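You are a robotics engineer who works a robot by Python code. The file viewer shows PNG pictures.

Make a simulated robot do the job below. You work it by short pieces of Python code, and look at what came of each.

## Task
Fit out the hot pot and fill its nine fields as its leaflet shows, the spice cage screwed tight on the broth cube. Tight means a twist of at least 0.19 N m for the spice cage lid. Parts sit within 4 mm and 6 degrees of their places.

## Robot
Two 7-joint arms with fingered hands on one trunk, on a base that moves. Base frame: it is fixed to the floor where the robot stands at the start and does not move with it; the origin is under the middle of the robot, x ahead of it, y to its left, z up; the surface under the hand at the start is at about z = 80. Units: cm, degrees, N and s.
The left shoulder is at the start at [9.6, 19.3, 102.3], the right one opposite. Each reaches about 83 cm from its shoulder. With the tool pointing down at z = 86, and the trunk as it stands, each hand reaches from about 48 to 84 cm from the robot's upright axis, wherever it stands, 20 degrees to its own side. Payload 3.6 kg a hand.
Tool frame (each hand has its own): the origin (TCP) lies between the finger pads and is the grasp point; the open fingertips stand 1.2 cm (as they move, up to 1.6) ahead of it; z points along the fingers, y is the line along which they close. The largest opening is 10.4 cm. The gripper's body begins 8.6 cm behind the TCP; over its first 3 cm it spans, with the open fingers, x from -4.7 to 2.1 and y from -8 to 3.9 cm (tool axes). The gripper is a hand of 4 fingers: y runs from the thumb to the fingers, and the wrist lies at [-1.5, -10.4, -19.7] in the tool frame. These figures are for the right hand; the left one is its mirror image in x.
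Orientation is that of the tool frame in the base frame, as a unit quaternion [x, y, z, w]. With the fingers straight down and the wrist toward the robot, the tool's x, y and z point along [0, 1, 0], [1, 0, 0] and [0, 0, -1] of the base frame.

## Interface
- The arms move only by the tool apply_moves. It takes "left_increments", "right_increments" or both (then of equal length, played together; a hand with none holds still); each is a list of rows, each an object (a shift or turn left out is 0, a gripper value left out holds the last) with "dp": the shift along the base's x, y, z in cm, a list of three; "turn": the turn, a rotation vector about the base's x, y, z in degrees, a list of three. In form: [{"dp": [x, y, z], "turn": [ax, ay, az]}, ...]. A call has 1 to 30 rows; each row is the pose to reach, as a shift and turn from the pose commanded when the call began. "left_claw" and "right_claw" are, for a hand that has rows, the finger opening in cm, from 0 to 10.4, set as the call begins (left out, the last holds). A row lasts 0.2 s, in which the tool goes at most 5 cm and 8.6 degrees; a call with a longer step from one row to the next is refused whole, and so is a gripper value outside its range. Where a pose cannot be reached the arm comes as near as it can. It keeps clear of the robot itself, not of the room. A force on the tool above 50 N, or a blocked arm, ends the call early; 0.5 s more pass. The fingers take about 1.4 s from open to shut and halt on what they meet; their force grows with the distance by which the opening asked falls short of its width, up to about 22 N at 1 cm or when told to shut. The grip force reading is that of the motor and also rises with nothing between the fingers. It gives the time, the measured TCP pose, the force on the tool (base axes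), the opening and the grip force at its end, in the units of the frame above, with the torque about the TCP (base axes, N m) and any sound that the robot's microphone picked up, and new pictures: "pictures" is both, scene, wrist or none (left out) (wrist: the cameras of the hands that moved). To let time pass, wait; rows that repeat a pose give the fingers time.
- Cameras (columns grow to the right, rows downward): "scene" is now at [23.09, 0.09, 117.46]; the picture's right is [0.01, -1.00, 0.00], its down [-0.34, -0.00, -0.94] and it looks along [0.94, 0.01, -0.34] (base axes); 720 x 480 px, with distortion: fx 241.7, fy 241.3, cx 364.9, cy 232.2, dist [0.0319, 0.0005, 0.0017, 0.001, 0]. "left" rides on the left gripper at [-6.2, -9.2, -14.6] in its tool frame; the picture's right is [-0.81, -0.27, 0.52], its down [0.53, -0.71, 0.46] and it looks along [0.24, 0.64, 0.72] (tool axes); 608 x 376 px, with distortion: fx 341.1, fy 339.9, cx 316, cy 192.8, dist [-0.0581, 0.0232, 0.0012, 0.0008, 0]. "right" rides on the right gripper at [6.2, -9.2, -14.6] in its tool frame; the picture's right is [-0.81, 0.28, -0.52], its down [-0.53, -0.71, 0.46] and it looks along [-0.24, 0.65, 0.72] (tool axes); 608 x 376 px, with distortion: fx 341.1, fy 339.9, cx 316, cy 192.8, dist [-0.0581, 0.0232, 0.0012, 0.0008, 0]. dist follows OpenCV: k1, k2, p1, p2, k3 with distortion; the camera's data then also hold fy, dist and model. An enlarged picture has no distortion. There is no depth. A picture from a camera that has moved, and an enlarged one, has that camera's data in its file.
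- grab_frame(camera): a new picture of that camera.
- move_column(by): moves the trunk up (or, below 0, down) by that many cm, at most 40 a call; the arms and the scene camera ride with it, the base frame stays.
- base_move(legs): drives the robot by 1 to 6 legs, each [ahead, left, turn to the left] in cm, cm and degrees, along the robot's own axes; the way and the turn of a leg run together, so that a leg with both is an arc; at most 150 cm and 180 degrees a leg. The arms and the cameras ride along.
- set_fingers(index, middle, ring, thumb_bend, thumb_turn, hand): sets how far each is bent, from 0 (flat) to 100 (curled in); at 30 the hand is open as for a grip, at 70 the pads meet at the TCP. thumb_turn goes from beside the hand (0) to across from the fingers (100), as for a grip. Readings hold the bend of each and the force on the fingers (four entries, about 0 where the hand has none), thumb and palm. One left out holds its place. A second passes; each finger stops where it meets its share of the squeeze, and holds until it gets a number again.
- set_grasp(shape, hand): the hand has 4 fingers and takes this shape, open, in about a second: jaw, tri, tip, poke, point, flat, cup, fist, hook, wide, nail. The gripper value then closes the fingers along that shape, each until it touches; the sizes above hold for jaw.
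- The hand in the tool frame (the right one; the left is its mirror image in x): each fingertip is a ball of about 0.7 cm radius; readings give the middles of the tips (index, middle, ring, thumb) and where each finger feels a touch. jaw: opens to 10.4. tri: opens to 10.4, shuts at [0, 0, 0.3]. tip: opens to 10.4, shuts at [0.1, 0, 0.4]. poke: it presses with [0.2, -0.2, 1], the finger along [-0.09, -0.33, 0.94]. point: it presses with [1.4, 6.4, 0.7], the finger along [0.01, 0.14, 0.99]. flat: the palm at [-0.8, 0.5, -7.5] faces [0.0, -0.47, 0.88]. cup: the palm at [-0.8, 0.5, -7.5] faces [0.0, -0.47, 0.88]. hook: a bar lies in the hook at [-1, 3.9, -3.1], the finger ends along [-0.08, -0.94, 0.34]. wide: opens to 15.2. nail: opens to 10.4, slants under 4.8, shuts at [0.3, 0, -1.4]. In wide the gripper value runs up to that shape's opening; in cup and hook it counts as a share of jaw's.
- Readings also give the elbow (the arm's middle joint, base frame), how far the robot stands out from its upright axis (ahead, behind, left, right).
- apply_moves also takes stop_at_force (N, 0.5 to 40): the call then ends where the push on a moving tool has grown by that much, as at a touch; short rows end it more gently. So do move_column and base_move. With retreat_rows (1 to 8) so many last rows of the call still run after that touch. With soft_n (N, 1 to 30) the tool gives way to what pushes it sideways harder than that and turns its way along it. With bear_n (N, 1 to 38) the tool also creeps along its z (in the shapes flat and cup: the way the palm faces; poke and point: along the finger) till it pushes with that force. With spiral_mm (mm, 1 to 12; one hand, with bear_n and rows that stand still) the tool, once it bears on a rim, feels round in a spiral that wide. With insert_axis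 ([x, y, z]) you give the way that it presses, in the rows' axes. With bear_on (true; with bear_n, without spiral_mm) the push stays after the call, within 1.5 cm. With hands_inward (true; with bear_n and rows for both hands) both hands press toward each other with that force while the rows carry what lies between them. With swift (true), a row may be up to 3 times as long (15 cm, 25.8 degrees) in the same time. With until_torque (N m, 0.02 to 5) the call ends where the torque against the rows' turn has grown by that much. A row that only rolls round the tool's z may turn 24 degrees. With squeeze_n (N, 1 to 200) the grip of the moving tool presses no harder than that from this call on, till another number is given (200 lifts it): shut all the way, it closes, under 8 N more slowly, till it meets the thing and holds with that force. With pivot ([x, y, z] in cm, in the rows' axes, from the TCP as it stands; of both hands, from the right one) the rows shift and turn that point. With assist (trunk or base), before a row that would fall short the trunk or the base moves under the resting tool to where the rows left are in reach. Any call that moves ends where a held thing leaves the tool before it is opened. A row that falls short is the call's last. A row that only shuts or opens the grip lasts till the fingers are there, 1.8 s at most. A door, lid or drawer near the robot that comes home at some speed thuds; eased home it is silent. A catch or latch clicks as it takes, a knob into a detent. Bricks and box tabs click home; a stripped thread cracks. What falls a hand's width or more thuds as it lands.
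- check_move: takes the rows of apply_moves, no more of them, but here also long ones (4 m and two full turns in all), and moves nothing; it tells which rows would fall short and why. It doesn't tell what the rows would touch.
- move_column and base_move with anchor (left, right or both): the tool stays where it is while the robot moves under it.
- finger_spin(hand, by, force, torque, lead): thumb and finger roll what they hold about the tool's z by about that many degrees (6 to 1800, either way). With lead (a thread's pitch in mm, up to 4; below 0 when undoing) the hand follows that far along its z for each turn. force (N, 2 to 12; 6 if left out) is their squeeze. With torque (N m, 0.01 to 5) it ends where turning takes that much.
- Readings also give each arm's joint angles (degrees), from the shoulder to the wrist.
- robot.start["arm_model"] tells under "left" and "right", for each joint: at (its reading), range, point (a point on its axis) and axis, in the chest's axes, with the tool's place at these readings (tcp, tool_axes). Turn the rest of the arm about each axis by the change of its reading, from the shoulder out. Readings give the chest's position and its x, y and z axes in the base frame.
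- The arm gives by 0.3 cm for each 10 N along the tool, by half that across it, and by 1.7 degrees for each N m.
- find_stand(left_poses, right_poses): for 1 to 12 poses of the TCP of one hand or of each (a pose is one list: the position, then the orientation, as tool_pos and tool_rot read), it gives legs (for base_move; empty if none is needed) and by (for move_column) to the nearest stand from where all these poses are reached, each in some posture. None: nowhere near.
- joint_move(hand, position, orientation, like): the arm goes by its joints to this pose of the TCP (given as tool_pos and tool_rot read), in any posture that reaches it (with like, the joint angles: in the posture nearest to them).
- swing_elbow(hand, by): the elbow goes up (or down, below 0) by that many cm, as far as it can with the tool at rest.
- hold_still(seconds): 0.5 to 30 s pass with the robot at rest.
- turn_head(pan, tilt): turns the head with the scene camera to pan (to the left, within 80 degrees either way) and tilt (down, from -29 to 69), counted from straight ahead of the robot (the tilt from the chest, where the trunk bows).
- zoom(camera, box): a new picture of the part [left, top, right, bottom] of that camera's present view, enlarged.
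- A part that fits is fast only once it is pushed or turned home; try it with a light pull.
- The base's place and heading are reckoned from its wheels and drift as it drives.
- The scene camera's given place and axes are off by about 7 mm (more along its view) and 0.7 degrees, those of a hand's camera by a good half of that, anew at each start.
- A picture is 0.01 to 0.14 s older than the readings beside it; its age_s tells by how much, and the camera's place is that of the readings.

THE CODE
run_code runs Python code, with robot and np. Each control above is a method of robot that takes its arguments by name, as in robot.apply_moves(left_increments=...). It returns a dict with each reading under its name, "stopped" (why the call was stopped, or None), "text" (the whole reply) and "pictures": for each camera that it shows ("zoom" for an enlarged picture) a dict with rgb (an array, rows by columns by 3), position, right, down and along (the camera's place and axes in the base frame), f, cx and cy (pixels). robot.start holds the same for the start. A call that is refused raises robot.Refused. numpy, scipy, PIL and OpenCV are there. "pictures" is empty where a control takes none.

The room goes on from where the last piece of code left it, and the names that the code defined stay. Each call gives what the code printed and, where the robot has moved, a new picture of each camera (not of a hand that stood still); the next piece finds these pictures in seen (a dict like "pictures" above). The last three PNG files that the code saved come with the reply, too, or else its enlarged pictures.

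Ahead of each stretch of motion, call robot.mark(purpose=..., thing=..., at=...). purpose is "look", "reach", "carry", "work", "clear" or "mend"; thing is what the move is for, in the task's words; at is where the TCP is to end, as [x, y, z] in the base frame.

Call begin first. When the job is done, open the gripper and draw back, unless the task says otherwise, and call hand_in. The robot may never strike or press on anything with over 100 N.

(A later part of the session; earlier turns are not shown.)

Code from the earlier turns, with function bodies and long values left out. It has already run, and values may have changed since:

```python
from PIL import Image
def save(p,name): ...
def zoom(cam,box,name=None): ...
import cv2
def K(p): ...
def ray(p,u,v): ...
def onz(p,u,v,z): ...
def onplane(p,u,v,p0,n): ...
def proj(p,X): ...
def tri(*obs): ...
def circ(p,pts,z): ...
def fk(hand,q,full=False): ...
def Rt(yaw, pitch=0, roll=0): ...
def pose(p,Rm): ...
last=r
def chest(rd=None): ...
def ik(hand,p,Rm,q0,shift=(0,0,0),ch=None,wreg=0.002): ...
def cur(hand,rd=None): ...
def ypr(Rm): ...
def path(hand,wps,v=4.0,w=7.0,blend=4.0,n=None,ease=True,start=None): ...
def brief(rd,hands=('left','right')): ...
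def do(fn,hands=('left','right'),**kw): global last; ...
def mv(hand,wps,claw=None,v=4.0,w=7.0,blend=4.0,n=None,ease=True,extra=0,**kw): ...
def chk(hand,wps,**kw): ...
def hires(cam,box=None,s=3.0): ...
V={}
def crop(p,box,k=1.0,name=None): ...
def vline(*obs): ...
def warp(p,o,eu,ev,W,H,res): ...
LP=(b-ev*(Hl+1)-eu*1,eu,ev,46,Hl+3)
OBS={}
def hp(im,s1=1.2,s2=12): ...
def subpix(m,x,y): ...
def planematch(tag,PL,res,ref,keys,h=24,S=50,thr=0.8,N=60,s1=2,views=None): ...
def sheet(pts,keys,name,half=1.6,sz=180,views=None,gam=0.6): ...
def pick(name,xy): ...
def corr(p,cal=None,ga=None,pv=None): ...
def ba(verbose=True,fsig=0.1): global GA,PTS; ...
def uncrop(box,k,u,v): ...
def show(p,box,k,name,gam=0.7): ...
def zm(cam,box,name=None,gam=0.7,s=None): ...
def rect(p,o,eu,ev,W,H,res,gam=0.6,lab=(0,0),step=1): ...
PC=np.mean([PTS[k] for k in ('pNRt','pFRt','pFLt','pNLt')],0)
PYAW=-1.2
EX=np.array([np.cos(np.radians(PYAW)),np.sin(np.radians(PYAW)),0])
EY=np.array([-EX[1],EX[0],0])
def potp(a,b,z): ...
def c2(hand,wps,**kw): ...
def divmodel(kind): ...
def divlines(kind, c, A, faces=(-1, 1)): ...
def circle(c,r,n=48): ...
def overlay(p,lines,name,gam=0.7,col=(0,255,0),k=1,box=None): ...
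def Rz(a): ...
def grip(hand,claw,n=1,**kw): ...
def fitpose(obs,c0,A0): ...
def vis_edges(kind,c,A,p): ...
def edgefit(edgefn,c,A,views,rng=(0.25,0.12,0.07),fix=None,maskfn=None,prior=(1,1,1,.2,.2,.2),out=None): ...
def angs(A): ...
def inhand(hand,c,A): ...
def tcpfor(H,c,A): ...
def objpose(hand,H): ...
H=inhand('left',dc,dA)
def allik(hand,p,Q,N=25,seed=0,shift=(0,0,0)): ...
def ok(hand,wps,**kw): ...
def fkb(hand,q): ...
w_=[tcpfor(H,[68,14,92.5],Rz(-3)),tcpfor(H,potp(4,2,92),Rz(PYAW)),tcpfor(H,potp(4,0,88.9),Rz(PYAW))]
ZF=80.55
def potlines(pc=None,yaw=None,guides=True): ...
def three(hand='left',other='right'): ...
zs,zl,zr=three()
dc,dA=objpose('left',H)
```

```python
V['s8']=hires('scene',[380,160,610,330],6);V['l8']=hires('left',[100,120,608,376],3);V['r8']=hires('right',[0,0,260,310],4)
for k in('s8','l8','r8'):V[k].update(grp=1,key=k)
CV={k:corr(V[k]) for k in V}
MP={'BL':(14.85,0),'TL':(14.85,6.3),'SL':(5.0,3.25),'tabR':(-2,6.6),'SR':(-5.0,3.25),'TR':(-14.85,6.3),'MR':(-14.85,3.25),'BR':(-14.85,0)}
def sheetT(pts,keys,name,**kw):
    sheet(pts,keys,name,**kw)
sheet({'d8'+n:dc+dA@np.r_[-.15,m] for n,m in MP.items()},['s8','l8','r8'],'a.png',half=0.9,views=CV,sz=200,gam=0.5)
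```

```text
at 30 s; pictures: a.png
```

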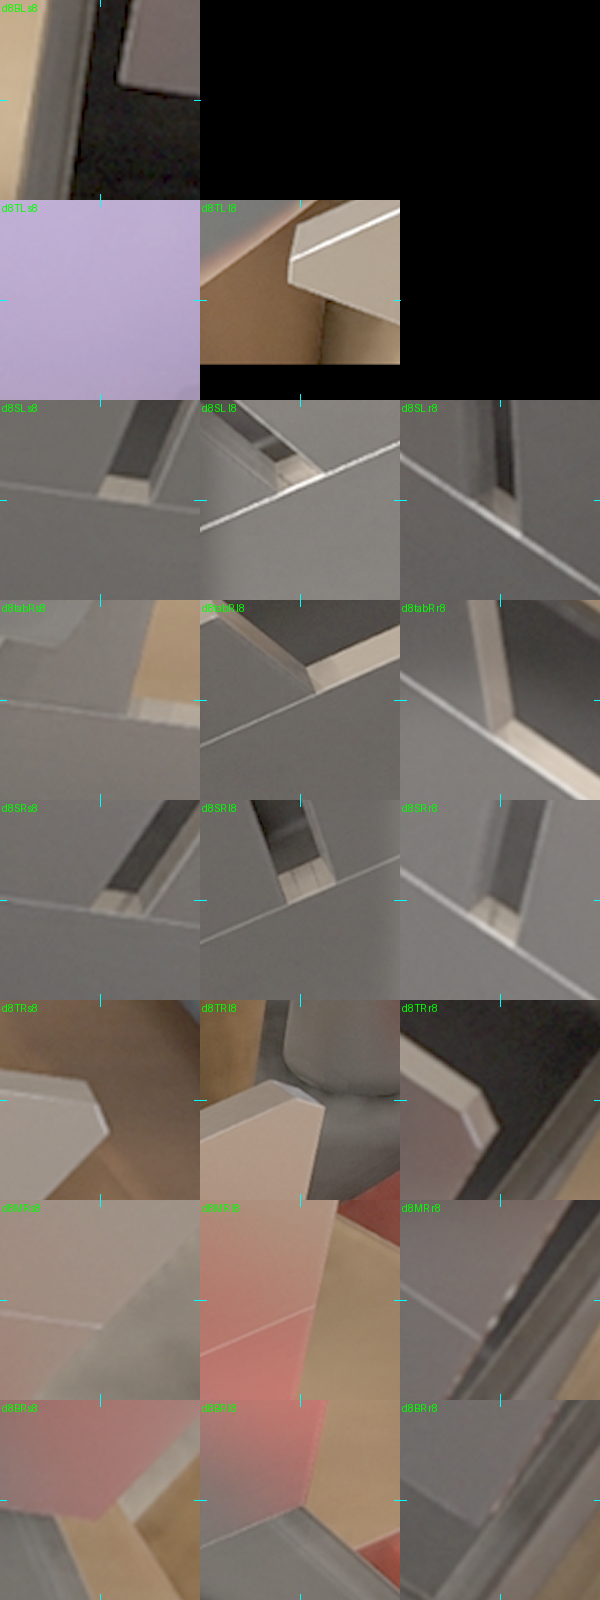

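```python
pick('a.png',[(118,84),(289,282),(124,501),(300,485),(501,520),(131,717),(316,693),(494,735),(117,914),(312,892),(492,930),(109,1133),(325,1107),(479,1148),(102,1328),(316,1306),(479,1339),(99,1521),(303,1505),(478,1527)])
for n in MP:
    o=OBS.get('d8'+n,{})
    if len(o)>1: print(n,*tri(*[(CV[k],*uv) for k,uv in o.items()]))
sheet({k:PTS[k] for k in('pNRt','pNRb','pFRt','pFLt','pNLt','pNLb')},['s7','s8','l8','r8','s3','r3'],'b.png',half=0.9,views=CV,sz=200,gam=0.5)
```

```text
SL [ 69.54 -13.2   92.31] [0.03 0.15 0.14]
tabR [ 69.22 -20.23  95.61] [0.03 0.16 0.15]
SR [ 69.24 -23.16  92.19] [0.02 0.15 0.15]
TR [ 68.84 -32.98  95.13] [0.01 0.16 0.17]
MR [ 68.91 -32.95  92.08] [0.01 0.15 0.15]
BR [ 68.96 -32.89  88.87] [0.02 0.13 0.13]
at 30 s; pictures: b.png
```

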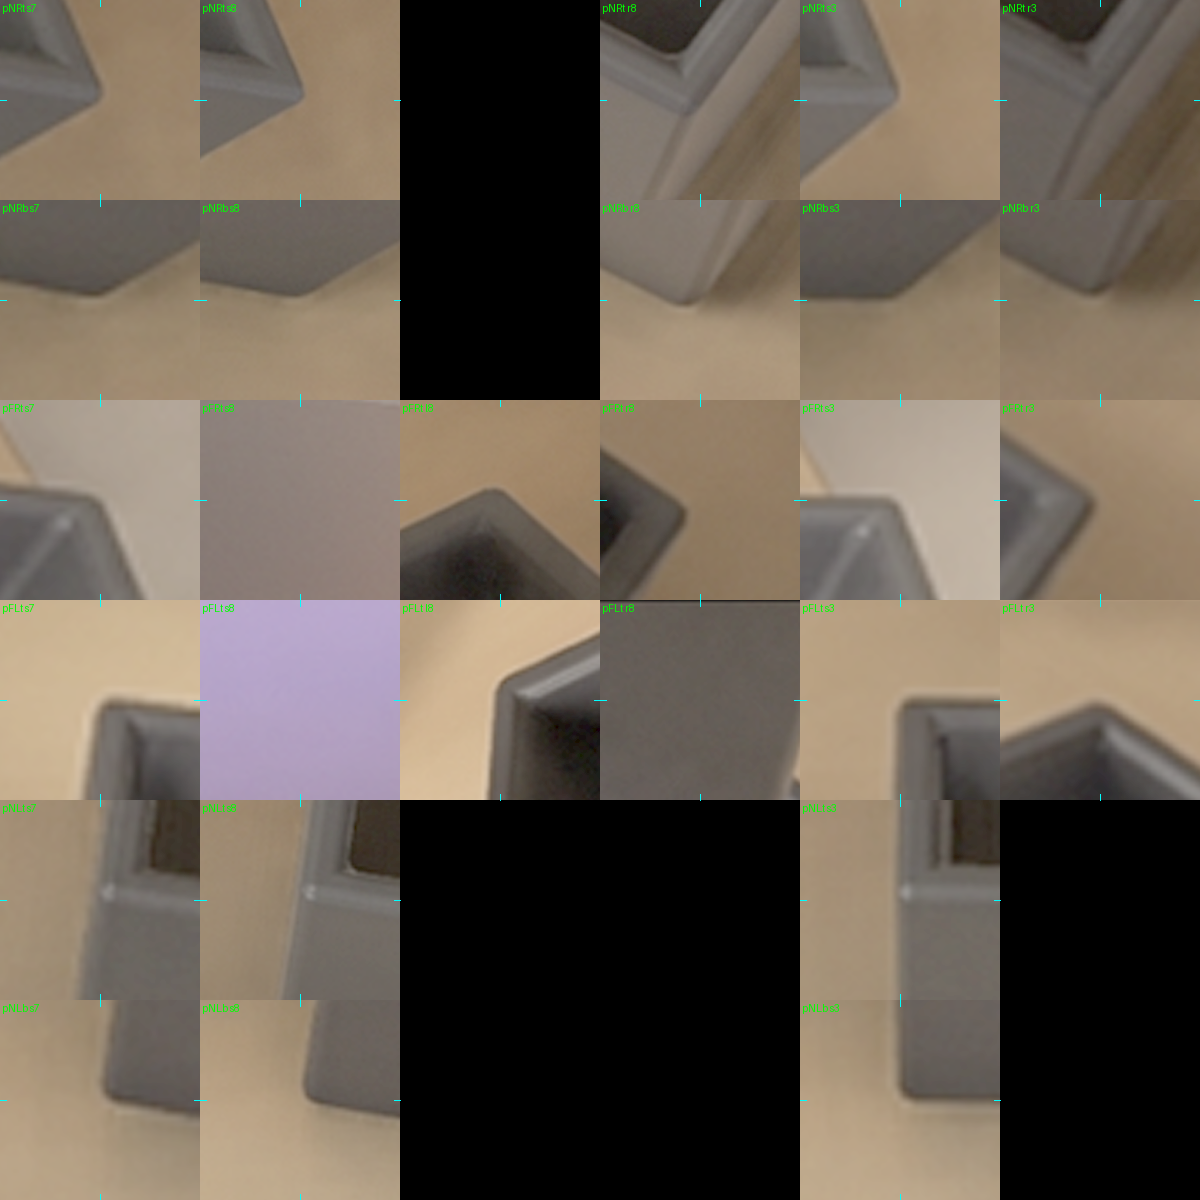

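```python
pick('b.png',[(105,94),(307,94),(689,113),(97,298),(299,298),(688,310),(100,497),(497,486),(690,515),(100,697),(499,682),(105,896),(307,895),(102,1100),(303,1100)])
planematch('lf',(LP[0]+2*LP[1]+1*LP[2],LP[1],LP[2],40,27),0.05,'s4',['l5','l6','l7','s7'],thr=0.87,N=50,s1=2.5)
OBS.pop('lf695_505',None)
ba(True);CV={k:corr(V[k]) for k in V}
```

```text
{'l5': 0, 'l6': 4, 'l7': 14, 's7': 19}
scene [-0.4   0.87 -0.9  -0.3   0.24 -0.17 -0.  ] +- [0.07 0.07 0.09 0.06 0.05 0.04 0.09]
left [-0.14 -0.12 -0.2   0.32 -0.19  0.   -0.  ] +- [0.09 0.08 0.09 0.07 0.07 0.06 0.09]
right [ 0.02 -0.17 -0.19 -0.12 -0.2  -0.22 -0.01] +- [0.11 0.09 0.09 0.09 0.08 0.06 0.1 ]
GA [ 0.04 -0.01 -0.1 ] [0.04 0.06 0.04] cost 68.15623403814497 1020
l0 18 0.55 [] [ 0.04 -0.    0.02 -0.02  0.05 -0.02]
l1 22 0.16 [] [ 0.03 -0.01 -0.    0.02  0.05 -0.  ]
l2 29 0.24 [] [-0.05  0.03  0.04 -0.05 -0.08  0.03]
l3 30 0.34 [] [-0.01 -0.03 -0.04  0.05  0.01 -0.02]
l6 4 0.15 [] [ 0.   -0.   -0.    0.01 -0.    0.  ]
l7 14 0.17 [] [-0.03 -0.03 -0.02  0.03 -0.03 -0.01]
l8 8 0.37 [] [ 0.02  0.05  0.   -0.02 -0.01  0.01]
r0 7 0.6 [] [-0.05  0.03 -0.01 -0.04 -0.04 -0.01]
r1 9 0.43 [] [ 0.01  0.03  0.02 -0.04  0.02 -0.01]
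r2 4 0.34 [] [-0.04  0.01 -0.01 -0.02 -0.06 -0.01]
r3 4 0.44 [] [ 0.03 -0.03 -0.    0.03  0.04  0.03]
r8 9 0.39 [] [ 0.04 -0.04 -0.01  0.06  0.03 -0.01]
s0 51 0.4 [] [ 0.02  0.01  0.02 -0.03  0.01 -0.02]
s1b 47 0.23 [] [ 0.02  0.02 -0.01 -0.02  0.03  0.02]
s1z 47 0.11 [] [-0.01 -0.01  0.01  0.01 -0.01  0.  ]
s2 13 0.43 [] [ 0.   -0.02  0.01  0.01 -0.01 -0.03]
s3 22 0.47 [] [ 0.01 -0.   -0.   -0.01 -0.02 -0.01]
s4 61 0.28 [] [-0.02 -0.01  0.    0.02  0.    0.03]
s7 24 0.24 [] [-0.01  0.01 -0.01  0.01  0.    0.02]
s8 10 0.46 [] [-0.02  0.01 -0.02  0.01 -0.   -0.  ]
pNRt [ 52.97 -32.92  88.12] [0.07 0.09 0.1 ]
pNRb [ 52.96 -32.93  80.28] [0.07 0.09 0.11]
pFRt [ 77.52 -33.43  88.11] [0.09 0.1  0.1 ]
pFLt [78.21 -2.83 88.09] [0.09 0.09 0.1 ]
pNLt [53.57 -2.36 88.09] [0.07 0.08 0.1 ]
pNLb [53.59 -2.32 80.27] [0.08 0.08 0.11]
corn1 [67.34 17.88 84.48] [0.09 0.09 0.11]
corn2 [69.67 43.57 84.49] [0.1  0.12 0.11]
ballA [54.24 37.38 82.13] [0.08 0.11 0.12]
ballC [52.68 49.33 82.14] [0.09 0.13 0.12]
cageT [67.17 26.77 88.45] [0.09 0.1  0.11]
cupM [46.77 35.97 89.59] [0.08 0.11 0.12]
hT [ 51.25  35.4  117.34] [0.07 0.11 0.09]
hP [ 60.96  34.71 119.06] [0.08 0.11 0.09]
hD [ 61.89  34.95 116.67] [0.08 0.11 0.09]
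d8SL [ 69.54 -13.18  92.36] [0.08 0.09 0.11]
d8tabR [ 69.23 -20.21  95.65] [0.08 0.09 0.1 ]
d8SR [ 69.24 -23.16  92.25] [0.08 0.09 0.11]
d8TR [ 68.87 -32.98  95.18] [0.08 0.1  0.1 ]
d8MR [ 68.93 -32.94  92.13] [0.08 0.1  0.11]
d8BR [ 68.98 -32.87  88.92] [0.08 0.1  0.11]
at 30 s; pictures: none, as the robot has not moved
```

```python
PC=np.mean([PTS[k] for k in ('pNRt','pFRt','pFLt','pNLt')],0)
ex=PTS['pFRt']-PTS['pNRt']+PTS['pFLt']-PTS['pNLt'];ey=PTS['pNLt']-PTS['pNRt']+PTS['pFLt']-PTS['pFRt']
print(PC,np.linalg.norm(ex)/2,np.linalg.norm(ey)/2,np.degrees(np.arctan2(ex[1],ex[0])),np.degrees(np.arctan2(-ey[0],ey[1])))
def setpot(pc,yaw):
    global PC,PYAW,EX,EY
    PC=np.array(pc,float);PYAW=yaw;EX=Rz(yaw)[:,0];EY=Rz(yaw)[:,1]
setpot(PC,-1.21)
def inpot(X): 
    d=np.array(X)-PC;return np.array([d@EX,d@EY,X[2]])
for Lh in (14.75,14.8,14.85):
    ob=[(CV[k],(-.15,np.clip(m[0],-Lh,Lh),m[1]),np.array(uv)) for n,m in MP.items() for k,uv in OBS['d8'+n].items()]
    c1,A1=fitpose(ob,dc,dA);print(Lh,inpot(c1),angs(A1),inpot(c1+Lh*A1[:,1]),inpot(c1-Lh*A1[:,1]), np.round([np.linalg.norm(proj(p,c1+A1@np.array(m))[0]-uv)/p['f']*1000 for p,m,uv in ob],1))
```

```text
[ 65.57 -17.88  88.1 ] 24.60263208749173 30.58387692128618 -1.1534747327778652 -1.208880548222149
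res 2.1
14.75 [ 4.02 -0.17 89.09] [-1.72 -1.27  0.72] [ 4.14 14.58 89.28] [  3.89 -14.92  88.91] [2.2 0.6 0.4 0.4 1.7 0.5 0.4 0.2 1.  1.3 0.5 0.5 0.4 0.8 0.5 0.9 0.5 0.8 0.4 0.3]
res 1.2
14.8 [ 4.04 -0.16 89.05] [-1.72 -1.21  0.73] [ 4.17 14.64 89.24] [  3.92 -14.96  88.86] [0.9 0.4 0.5 0.1 1.3 1.  0.4 0.1 0.2 0.7 0.5 0.4 0.2 0.8 0.2 0.6 0.6 0.7 0.9 1.1]
res 1.9
14.85 [ 4.07 -0.15 89.01] [-1.7  -1.15  0.74] [ 4.2 14.7 89.2] [  3.95 -14.99  88.82] [0.7 0.7 1.1 0.4 0.9 1.9 0.7 0.3 0.9 1.  0.6 0.6 0.2 1.8 0.4 0.5 1.7 0.7 1.5 2.1]
at 30 s; pictures: none, as the robot has not moved
```

```python
def divmodel(kind):
    Lh=14.8 if kind=='L' else 11.8
    if kind=='L':
        pts=[(-Lh,0),(-Lh,6.3),(-Lh+.3,6.6),(-5.52,6.6),(-5.22,6.3),(-5.22,3.25),(-4.78,3.25),(-4.78,6.3),(-4.48,6.6),(-2,6.6),(-1.6,8.2)]
    else:
        pts=[(0,0),(-3.48,0),(-3.78,.3),(-3.78,3.35),(-4.22,3.35),(-4.22,.3),(-4.52,0),(-Lh+.3,0),(-Lh,.3),(-Lh,6.6),(-2,6.6),(-1.6,8.2)]
    return np.array(pts+[(-a,b) for a,b in pts[::-1]]+[pts[0]])
ob=[(CV[k],(-.15,np.clip(m[0],-14.8,14.8),m[1]),np.array(uv)) for n,m in MP.items() for k,uv in OBS['d8'+n].items()]
dc,dA=fitpose(ob,dc,dA);H=inhand('left',dc,dA)
def rep(hand,H,Lh=14.8):
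    c,A=objpose(hand,H);print('part: mid',inpot(c),'ang',angs(A),'ends',inpot(c+Lh*A[:,1]),inpot(c-Lh*A[:,1]));return c,A
robot.mark(purpose='carry',thing='first long divider',at=list(tcpfor(H,potp(4,0,80.6),Rz(PYAW))[0]))
mv('left',[tcpfor(H,potp(4,0,88.6),Rz(PYAW)),tcpfor(H,potp(4,0,86.9),Rz(PYAW))],v=0.45,w=0.8,blend=0,ease=False,extra=1)
dc,dA=rep('left',H)
def ends(dc,dA,kind='L',name='a.png',hand='left',other='right',half=1.6,cams=None):
    Lh=14.8 if kind=='L' else 11.8;rows=[];Z={}
    pts=[dc+Lh*dA[:,1]+0.3*dA[:,2],dc-Lh*dA[:,1]+0.3*dA[:,2]]
    for X in pts:
        ims=[]
        for cam in cams or('scene',hand,other):
            b=corr(dict(robot.grab_frame(camera=cam)['pictures'][cam],cam=cam));uv=proj(b,X)[0];d=(X-b['position'])@b['along'];Hh,W=b['rgb'].shape[:2]
            if d<=0 or not(0<uv[0]<W and 0<uv[1]<Hh): ims.append(np.zeros((400,400,3),np.uint8));continue
            r_=max(half*b['f']/d*1.3,20)
            z=zm(cam,[max(0,uv[0]-r_),max(0,uv[1]-r_),min(W,uv[0]+r_),min(Hh,uv[1]+r_)])
            uv=proj(z,X)[0];s=400/(2*half*z['f']/d);M=np.array([[s,0,200-s*uv[0]],[0,s,200-s*uv[1]]])
            o=dict(z);o.update(rgb=cv2.warpAffine(z['rgb'],M,(400,400),flags=cv2.INTER_CUBIC),f=z['f']*s,cx=z['cx']*s+M[0,2],cy=z['cy']*s+M[1,2])
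            overlay(o,divlines(kind,dc,dA)+potlines(),'/tmp/t.png',gam=0.45)
            im=np.array(Image.open('/tmp/t.png'));raw=(255*(o['rgb']/255.)**0.45)
            ims.append((0.4*im+0.6*raw).astype(np.uint8))
        rows.append(np.hstack(ims))
    Image.fromarray(np.vstack(rows)).save(name)
ends(dc,dA)
```

```text
res 1.2
t 31.9 stopped: None
left [ 69.58 -17.59  94.66] ypr [  0.15  -7.72 -10.66] F [0.2, -0.2, -1.8] T [-0.02, -0.01, -0.01] gap 0.0 grip 22.1 ff [11.0, 8.2, 0.0, 0.0, 19.1, 0.0] q [105.   3. -72.  97.  30. -94.  82.] elb [52.96, 15.15, 103.67]
  > left_touch: [[-0.86, 0.0, 0.32], [1.17, 0.2, 0.32], -, [0.01, -0.27, 0.36]]
  > left joints allow a turn about the tool's z of: [150.0, -80.0]
part: mid [ 4.01  0.16 86.83] ang [-0.85 -0.41  0.08] ends [ 3.91 14.96 86.86] [  4.1  -14.64  86.81]
at 32 s; pictures: scene, left, t.png, a.png
```

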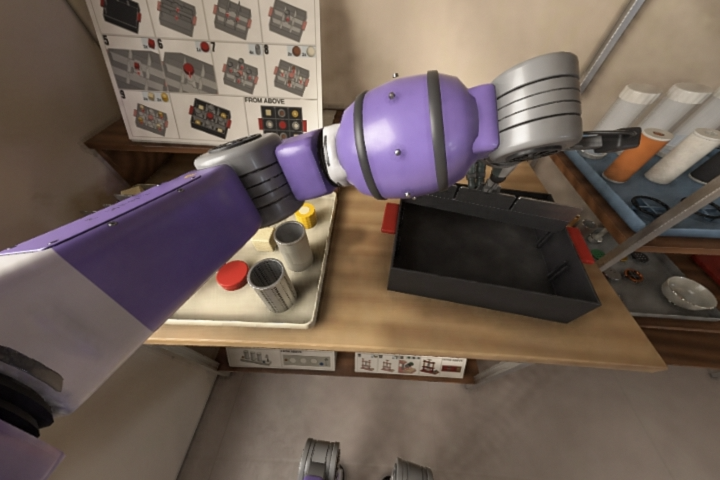

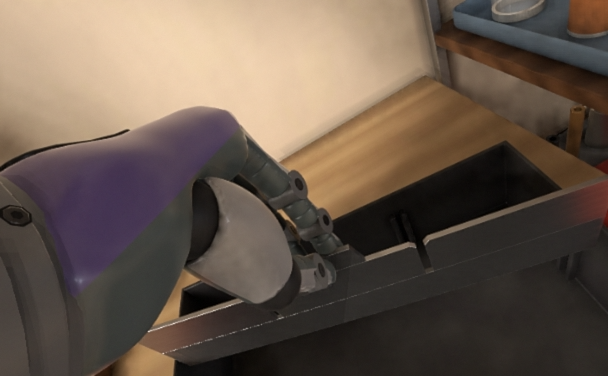

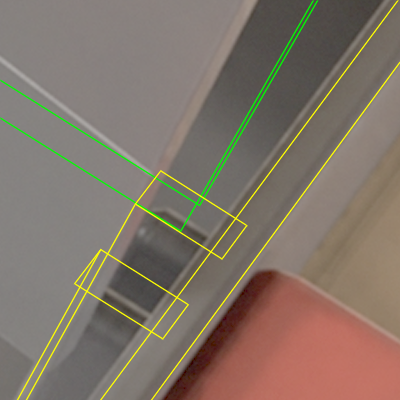

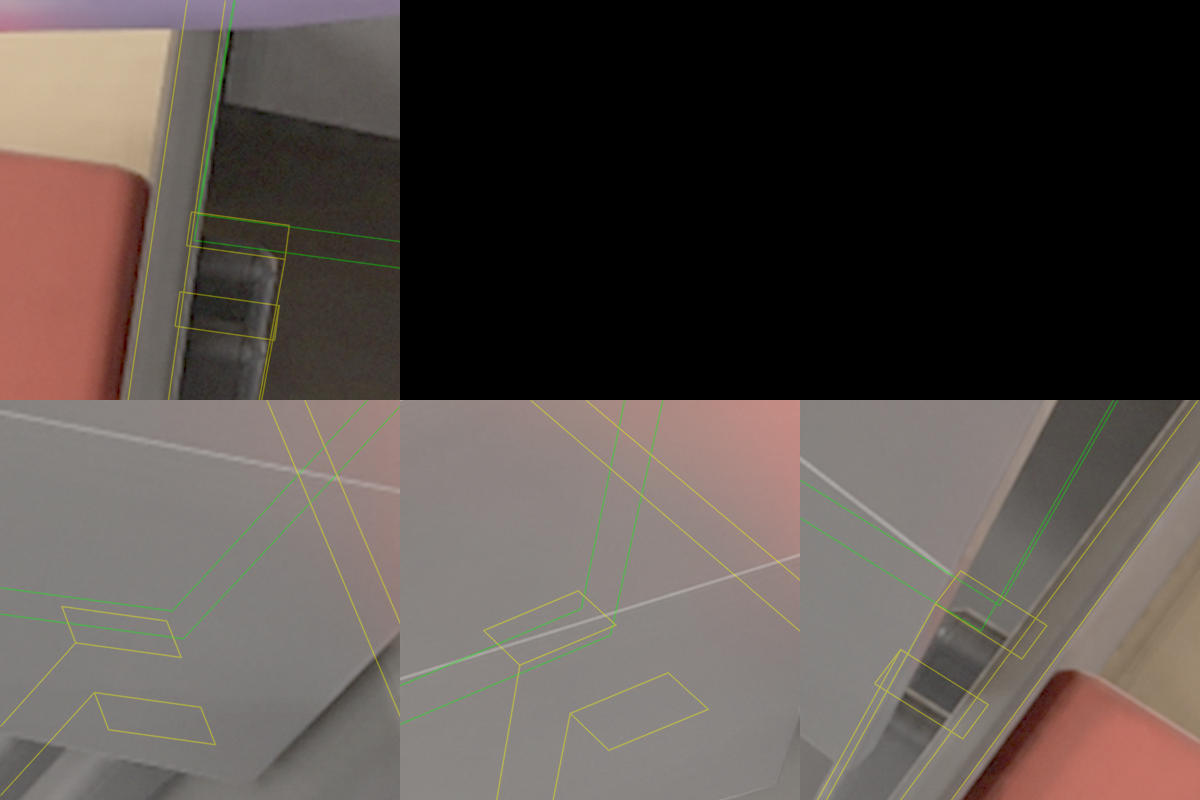

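```python
import io
def overlay(p,lines,name,gam=0.7,col=(0,255,0),k=1,box=None,al=1.0):
    if box is not None: p=crop(p,box,k)
    raw=(255*(p['rgb']/255.)**gam).astype(np.uint8);im=raw.copy()
    for i,L_ in enumerate(lines):
        cc=col
        if isinstance(L_,tuple): L_,cc=L_
        if ((L_-p['position'])@p['along']).min()<1: continue
        uv=proj(p,L_)
        if np.abs(uv).max()<2e4: cv2.polylines(im,[np.round(uv*16).astype(np.int32)],False,cc,1,cv2.LINE_AA,4)
    im=(al*im+(1-al)*raw).astype(np.uint8)
    if name: Image.fromarray(im).save(name);return p
    return im
zs,zl,zr=three()
for z,n in((zs,'a.png'),(zl,'b.png'),(zr,'c.png')): overlay(z,potlines(),n,gam=0.5,al=0.4)
```

```text
at 32 s; pictures: a.png, b.png, c.png
```

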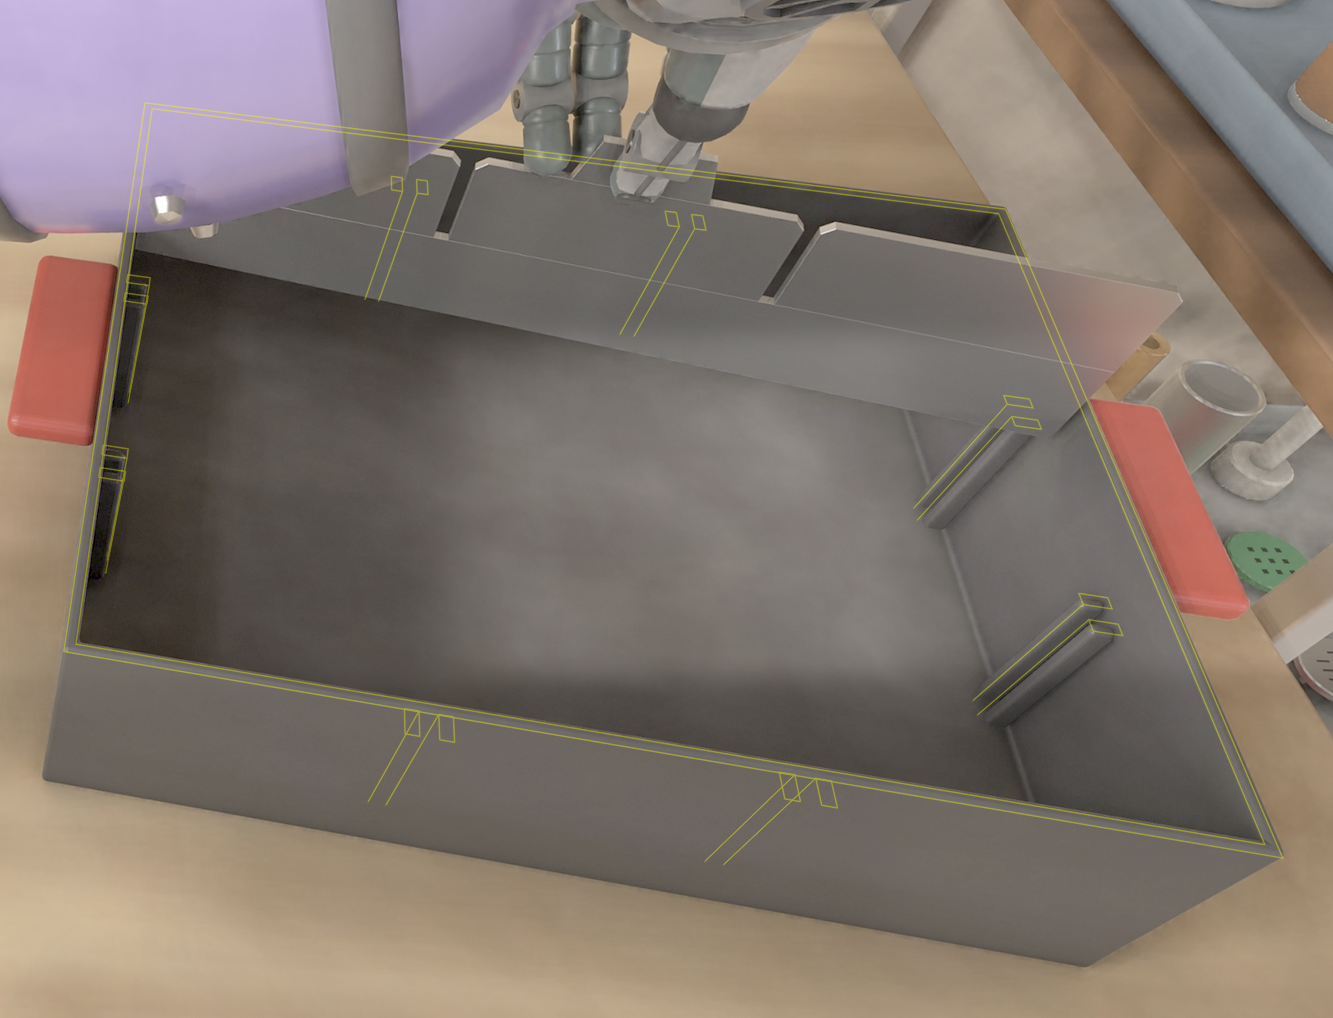

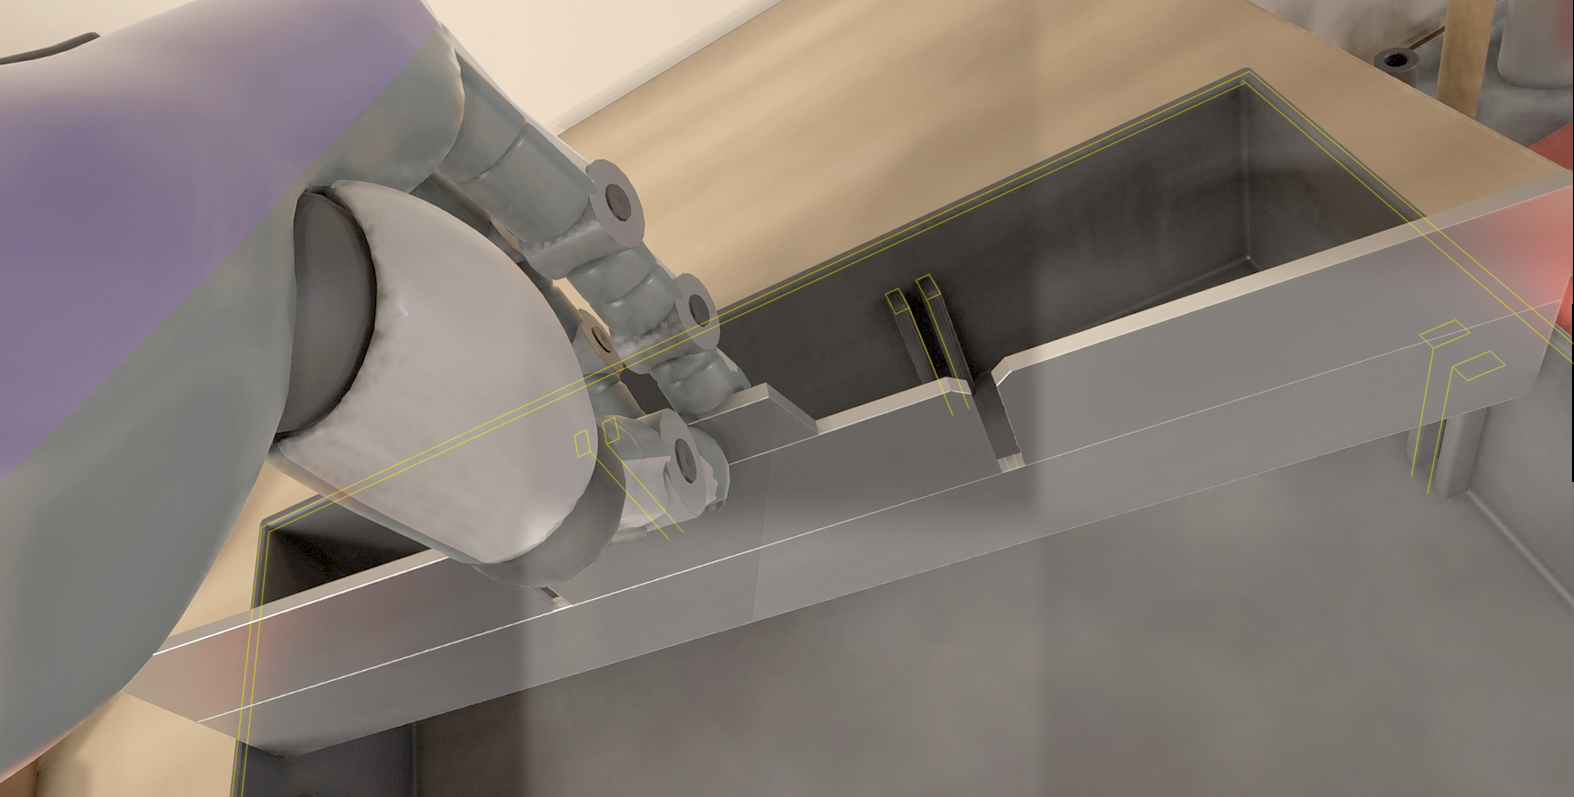

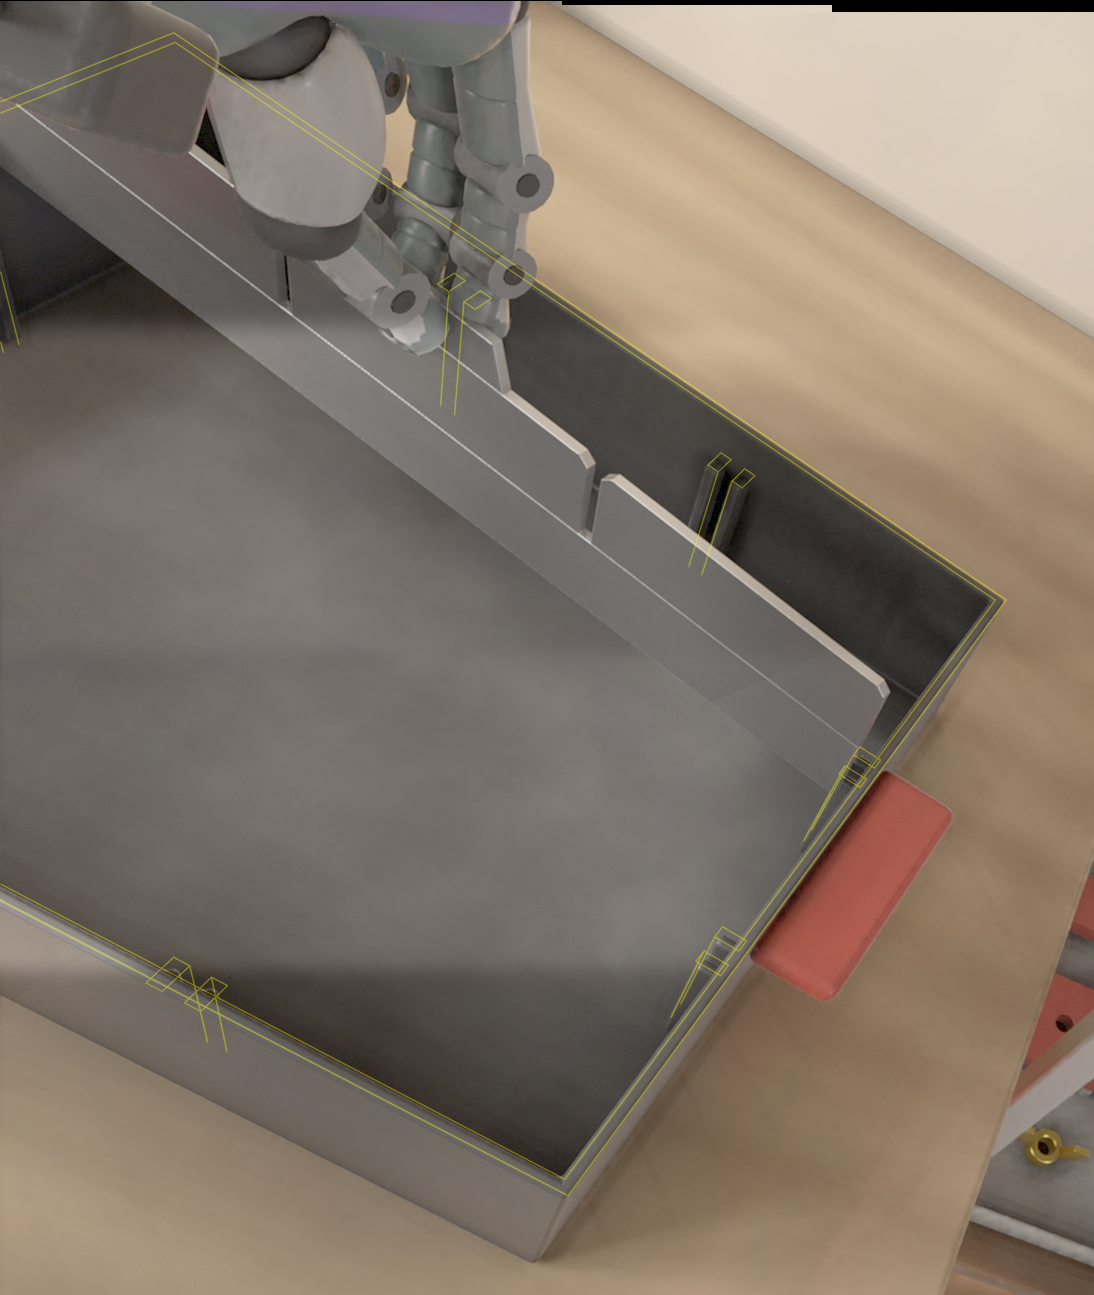

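```python
MPL={'BL':(14.8,0),'ML':(14.8,3.25),'TL':(14.8,6.3),'SL':(5.0,3.25),'tabL':(2,6.6),'tabR':(-2,6.6),'tabRT':(-1.6,8.2),'SR':(-5.0,3.25),'TR':(-14.8,6.3),'MR':(-14.8,3.25),'BR':(-14.8,0)}
def obsl(p,MP_,face=-.15,**kw): return [(p,(face,*MP_[k]),np.array(v,float)) for k,v in kw.items()]
ob=obsl(zs,MPL,BL=(135,250),SL=(441,239),SR=(766,303),TR=(1182,299),BR=(1052,437))+obsl(zl,MPL,SR=(1012,468),tabR=(819,433),tabRT=(770,395),SL=(566,607),ML=(197,722),BL=(287,756),BR=(1527,397),MR=(1556,302))+obsl(zr,MPL,tabR=(503,396),SR=(584,540),TR=(884,697),SL=(284,310))
dc,dA=fitpose(ob,dc,dA);H=inhand('left',dc,dA);rep('left',H);print(last['left_fingertips'])
r=robot.grab_frame(camera='left');print(r['text'])
```

```text
res 7.0
part: mid [ 4.19  0.14 86.77] ang [-7.91 -1.19 -0.4 ] ends [ 5.92 14.84 86.67] [  2.46 -14.56  86.87]
[[-0.86, 0.31, 0.33], [1.16, 0.62, 0.41], [2.7, -0.17, -0.16], [0.11, -0.7, 0.24]]
taken
at 32 s; pictures: none, as the robot has not moved
```

```python
ob=ob[1:]
dc,dA=fitpose(ob,dc,dA);H=inhand('left',dc,dA);rep('left',H)
print(np.round([np.linalg.norm(proj(p,dc+dA@np.array(m))[0]-uv)/p['f']*1000 for p,m,uv in ob],1))
def ends(dc,dA,kind='L',name='a.png',hand='left',other='right',half=1.6,cams=None,up=0.3):
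    Lh=14.8 if kind=='L' else 11.8;rows=[]
    pts=[dc+Lh*dA[:,1]+up*dA[:,2],dc-Lh*dA[:,1]+up*dA[:,2]]
    for X in pts:
        ims=[]
        for cam in cams or('scene',hand,other):
            b=corr(dict(robot.grab_frame(camera=cam)['pictures'][cam],cam=cam));uv=proj(b,X)[0];d=(X-b['position'])@b['along'];Hh,W=b['rgb'].shape[:2]
            if d<=0 or not(0<uv[0]<W and 0<uv[1]<Hh): ims.append(np.zeros((400,400,3),np.uint8));continue
            r_=max(half*b['f']/d*1.3,20)
            z=zm(cam,[max(0,uv[0]-r_),max(0,uv[1]-r_),min(W,uv[0]+r_),min(Hh,uv[1]+r_)])
            uv=proj(z,X)[0];s=400/(2*half*z['f']/d);M=np.array([[s,0,200-s*uv[0]],[0,s,200-s*uv[1]]])
            o=dict(z);o.update(rgb=cv2.warpAffine(z['rgb'],M,(400,400),flags=cv2.INTER_CUBIC),f=z['f']*s,cx=z['cx']*s+M[0,2],cy=z['cy']*s+M[1,2])
            ims.append(overlay(o,divlines(kind,dc,dA)+potlines(),None,gam=0.45,al=0.4))
        rows.append(np.hstack(ims))
    Image.fromarray(np.vstack(rows)).save(name)
robot.mark(purpose='mend',thing='first long divider',at=list(tcpfor(H,potp(4,0,86.9),Rz(PYAW))[0]))
mv('left',[tcpfor(H,potp(4,-0.03,86.95),Rz(PYAW))],v=0.4,w=1.6,blend=0,extra=1)
dc,dA=rep('left',H);print(last['left_fingertips'])
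ends(dc,dA)
```

```text
res 7.2
part: mid [ 4.2   0.14 86.78] ang [-7.94 -1.32 -0.38] ends [ 5.94 14.84 86.68] [  2.46 -14.56  86.88]
[2.  1.3 3.1 4.6 2.  0.9 0.7 2.9 1.8 1.9 1.2 1.6 6.6 5.9 3.4 7.8]
t 33.8 stopped: None
left [ 69.6  -17.93  94.8 ] ypr [  6.93  -6.31 -10.23] F [0.2, 0.1, -1.5] T [-0.02, 0.0, 0.03] gap 0.0 grip 21.8 ff [10.4, 8.6, 0.0, 0.1, 19.0, 0.0] q [106.  -0. -71.  93.  29. -99.  87.] elb [53.11, 12.98, 104.12]
  > left_touch: [[-0.68, -0.13, 0.31], [0.85, 0.14, 0.29], -, [0.1, -0.32, 0.38]]
  > left joints allow a turn about the tool's z of: [150.0, -70.0]
part: mid [ 4.06 -0.14 86.91] ang [-1.12  0.13 -0.16] ends [ 4.03 14.66 86.87] [  4.08 -14.94  86.96]
[[-0.72, 0.36, 0.32], [0.69, 0.47, 0.28], [2.7, -0.17, -0.16], [0.19, -0.83, 0.22]]
at 34 s; pictures: scene, left, a.png
```

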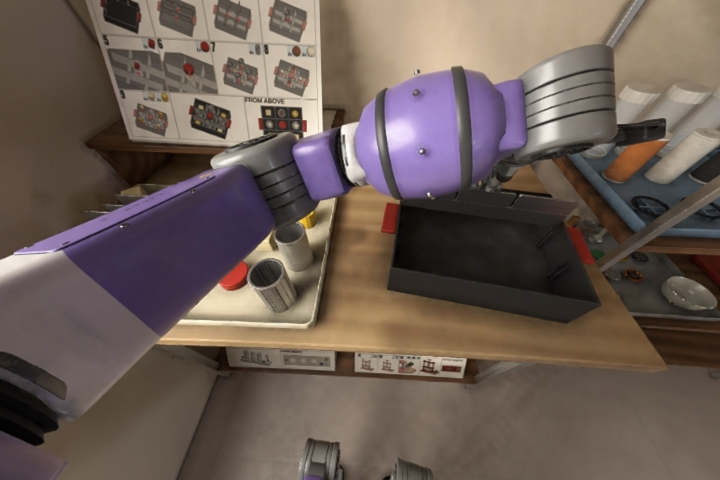

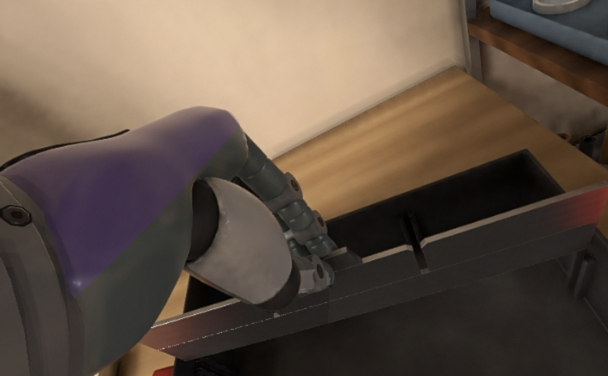

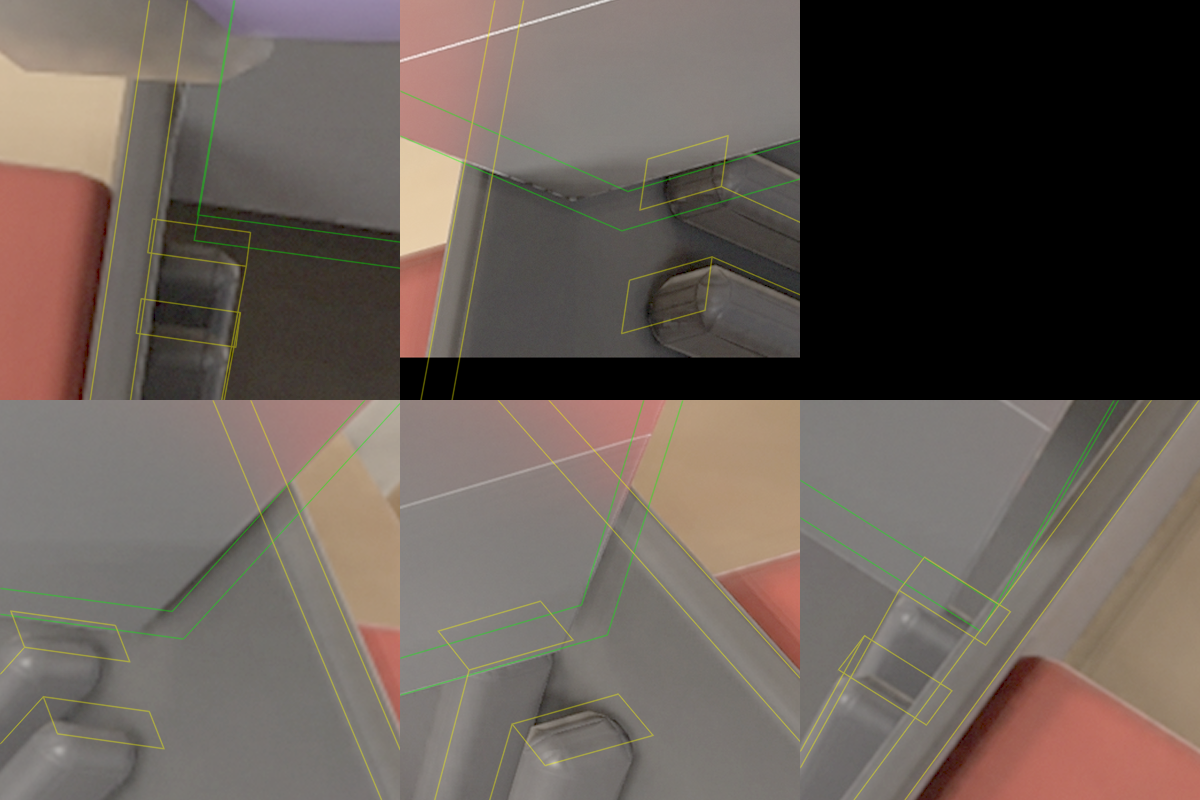

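```python
EC={}
def spot(cam,X,half=1.6,sz=400):
    b=corr(dict(robot.grab_frame(camera=cam)['pictures'][cam],cam=cam));uv=proj(b,X)[0];d=(X-b['position'])@b['along'];Hh,W=b['rgb'].shape[:2]
    if d<=0 or not(0<uv[0]<W and 0<uv[1]<Hh): return None
    r_=max(half*b['f']/d*1.3,20)
    z=zm(cam,[max(0,uv[0]-r_),max(0,uv[1]-r_),min(W,uv[0]+r_),min(Hh,uv[1]+r_)])
    uv=proj(z,X)[0];s=sz/(2*half*z['f']/d);M=np.array([[s,0,sz/2-s*uv[0]],[0,s,sz/2-s*uv[1]]])
    o=dict(z);o.update(rgb=cv2.warpAffine(z['rgb'],M,(sz,sz),flags=cv2.INTER_CUBIC),f=z['f']*s,cx=z['cx']*s+M[0,2],cy=z['cy']*s+M[1,2])
    return o
def spots(pts,cams,lines=(),name='a.png',half=1.6,sz=400,gam=0.45,al=0.4):
    rows=[];EC[name]={'sz':sz}
    for i,X in enumerate(pts):
        ims=[]
        for j,cam in enumerate(cams):
            o=spot(cam,np.array(X),half,sz);EC[name][(i,j)]=o
            ims.append(np.zeros((sz,sz,3),np.uint8) if o is None else overlay(o,lines,None,gam=gam,al=al))
        rows.append(np.hstack(ims))
    Image.fromarray(np.vstack(rows)).save(name)
def ec(x,y,name='a.png'):
    sz=EC[name]['sz'];return EC[name][(int(y//sz),int(x//sz))],x%sz,y%sz
def ends(dc,dA,kind='L',name='a.png',cams=('scene','left','right'),up=0.3,**kw):
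    Lh=14.8 if kind=='L' else 11.8
    spots([dc+Lh*dA[:,1]+up*dA[:,2],dc-Lh*dA[:,1]+up*dA[:,2]],cams,divlines(kind,dc,dA)+potlines(),name,**kw)
ends(dc,dA)
print(inpot(tri(ec(170,201),ec(575,200))[0]),tri(ec(170,201),ec(575,200))[1])
print(inpot(tri(ec(143,632),ec(578,643))[0]),tri(ec(143,632),ec(578,643))[1])
```

```text
[ 4.08 14.91 87.13] [0.04 0.04]
[  3.96 -14.71  86.93] [0.04 0.04]
at 34 s; pictures: a.png
```

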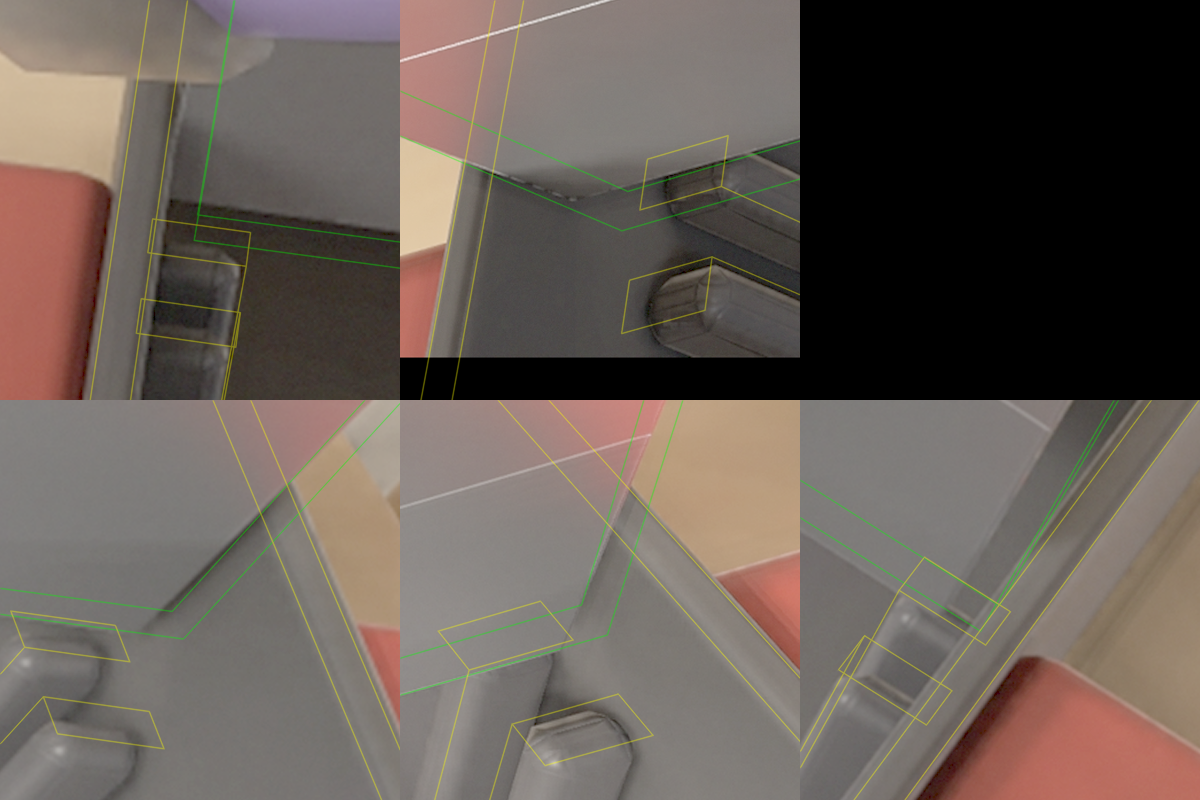

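```python
for n,o in dict(Lnear=[(229,349),(716,314)],Lfar=[(229,265),(732,186)],Rnear=[(58,749),(555,762),(846,700)],Rfar=[(25,660),(905,612)]).items():
    X,e=tri(*[ec(*q) for q in o]);print(n,inpot(X),e)
print(inpot(tri(ec(143,632),ec(578,643),ec(918,592))[0]))
```

```text
Lnear [ 3.37 14.23 86.17] [0.05 0.05]
Lfar [ 4.39 14.31 86.1 ] [0.06 0.06]
Rnear [  3.39 -14.37  86.03] [0.03 0.05 0.08]
Rfar [  4.27 -14.32  86.12] [0.03 0.03]
[  3.72 -14.47  87.27]
at 34 s; pictures: none, as the robot has not moved
```

```python
def fromends(Lp,Rp,A,face=-0.15):
    Lp,Rp=np.array(Lp),np.array(Rp);u=(Lp-Rp)/np.linalg.norm(Lp-Rp);up=A[:,2]-u*(A[:,2]@u);up/=np.linalg.norm(up);n=np.cross(u,up)
    return (Lp+Rp)/2-face*n,np.c_[n,u,up]
dc,dA=fromends(potp(4.08,14.91,87.13),potp(3.94,-14.69,86.95),dA);H=inhand('left',dc,dA);rep('left',H)
robot.mark(purpose='carry',thing='first long divider',at=list(tcpfor(H,potp(4,0,80.6),Rz(PYAW))[0]))
mv('left',[tcpfor(H,potp(3.99,0.02,86.9),Rz(PYAW)),tcpfor(H,potp(3.99,0.02,86.45),Rz(PYAW))],v=0.25,w=0.5,blend=0,ease=False,extra=1)
dc,dA=rep('left',H);print(last['left_fingertips'])
ends(dc,dA)
```

```text
part: mid [ 4.16  0.11 87.04] ang [-1.48  0.13  0.35] ends [ 4.23 14.91 87.13] [  4.09 -14.69  86.95]
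t 35.1 stopped: None
left [ 69.25 -17.84  94.17] ypr [  7.36  -6.34 -10.51] F [0.1, 0.1, -2.1] T [0.02, 0.01, 0.02] gap 0.0 grip 21.8 ff [11.2, 6.3, 0.0, 0.0, 17.7, 0.0] q [105.  -0. -72.  94.  29. -99.  88.] elb [52.9, 12.95, 103.55]
  > left_touch: [[-0.69, -0.03, 0.31], [1.27, -0.14, 0.23], -, [-0.08, -0.4, 0.25]]
  > left joints allow a turn about the tool's z of: [150.0, -70.0]
part: mid [ 3.82  0.16 86.41] ang [-1.08  0.06  0.08] ends [ 3.78 14.96 86.43] [  3.85 -14.64  86.39]
[[-0.68, 0.43, 0.25], [1.28, 0.35, 0.22], [2.7, -0.17, -0.16], [0.04, -0.84, 0.3]]
at 35 s; pictures: scene, left, a.png
```

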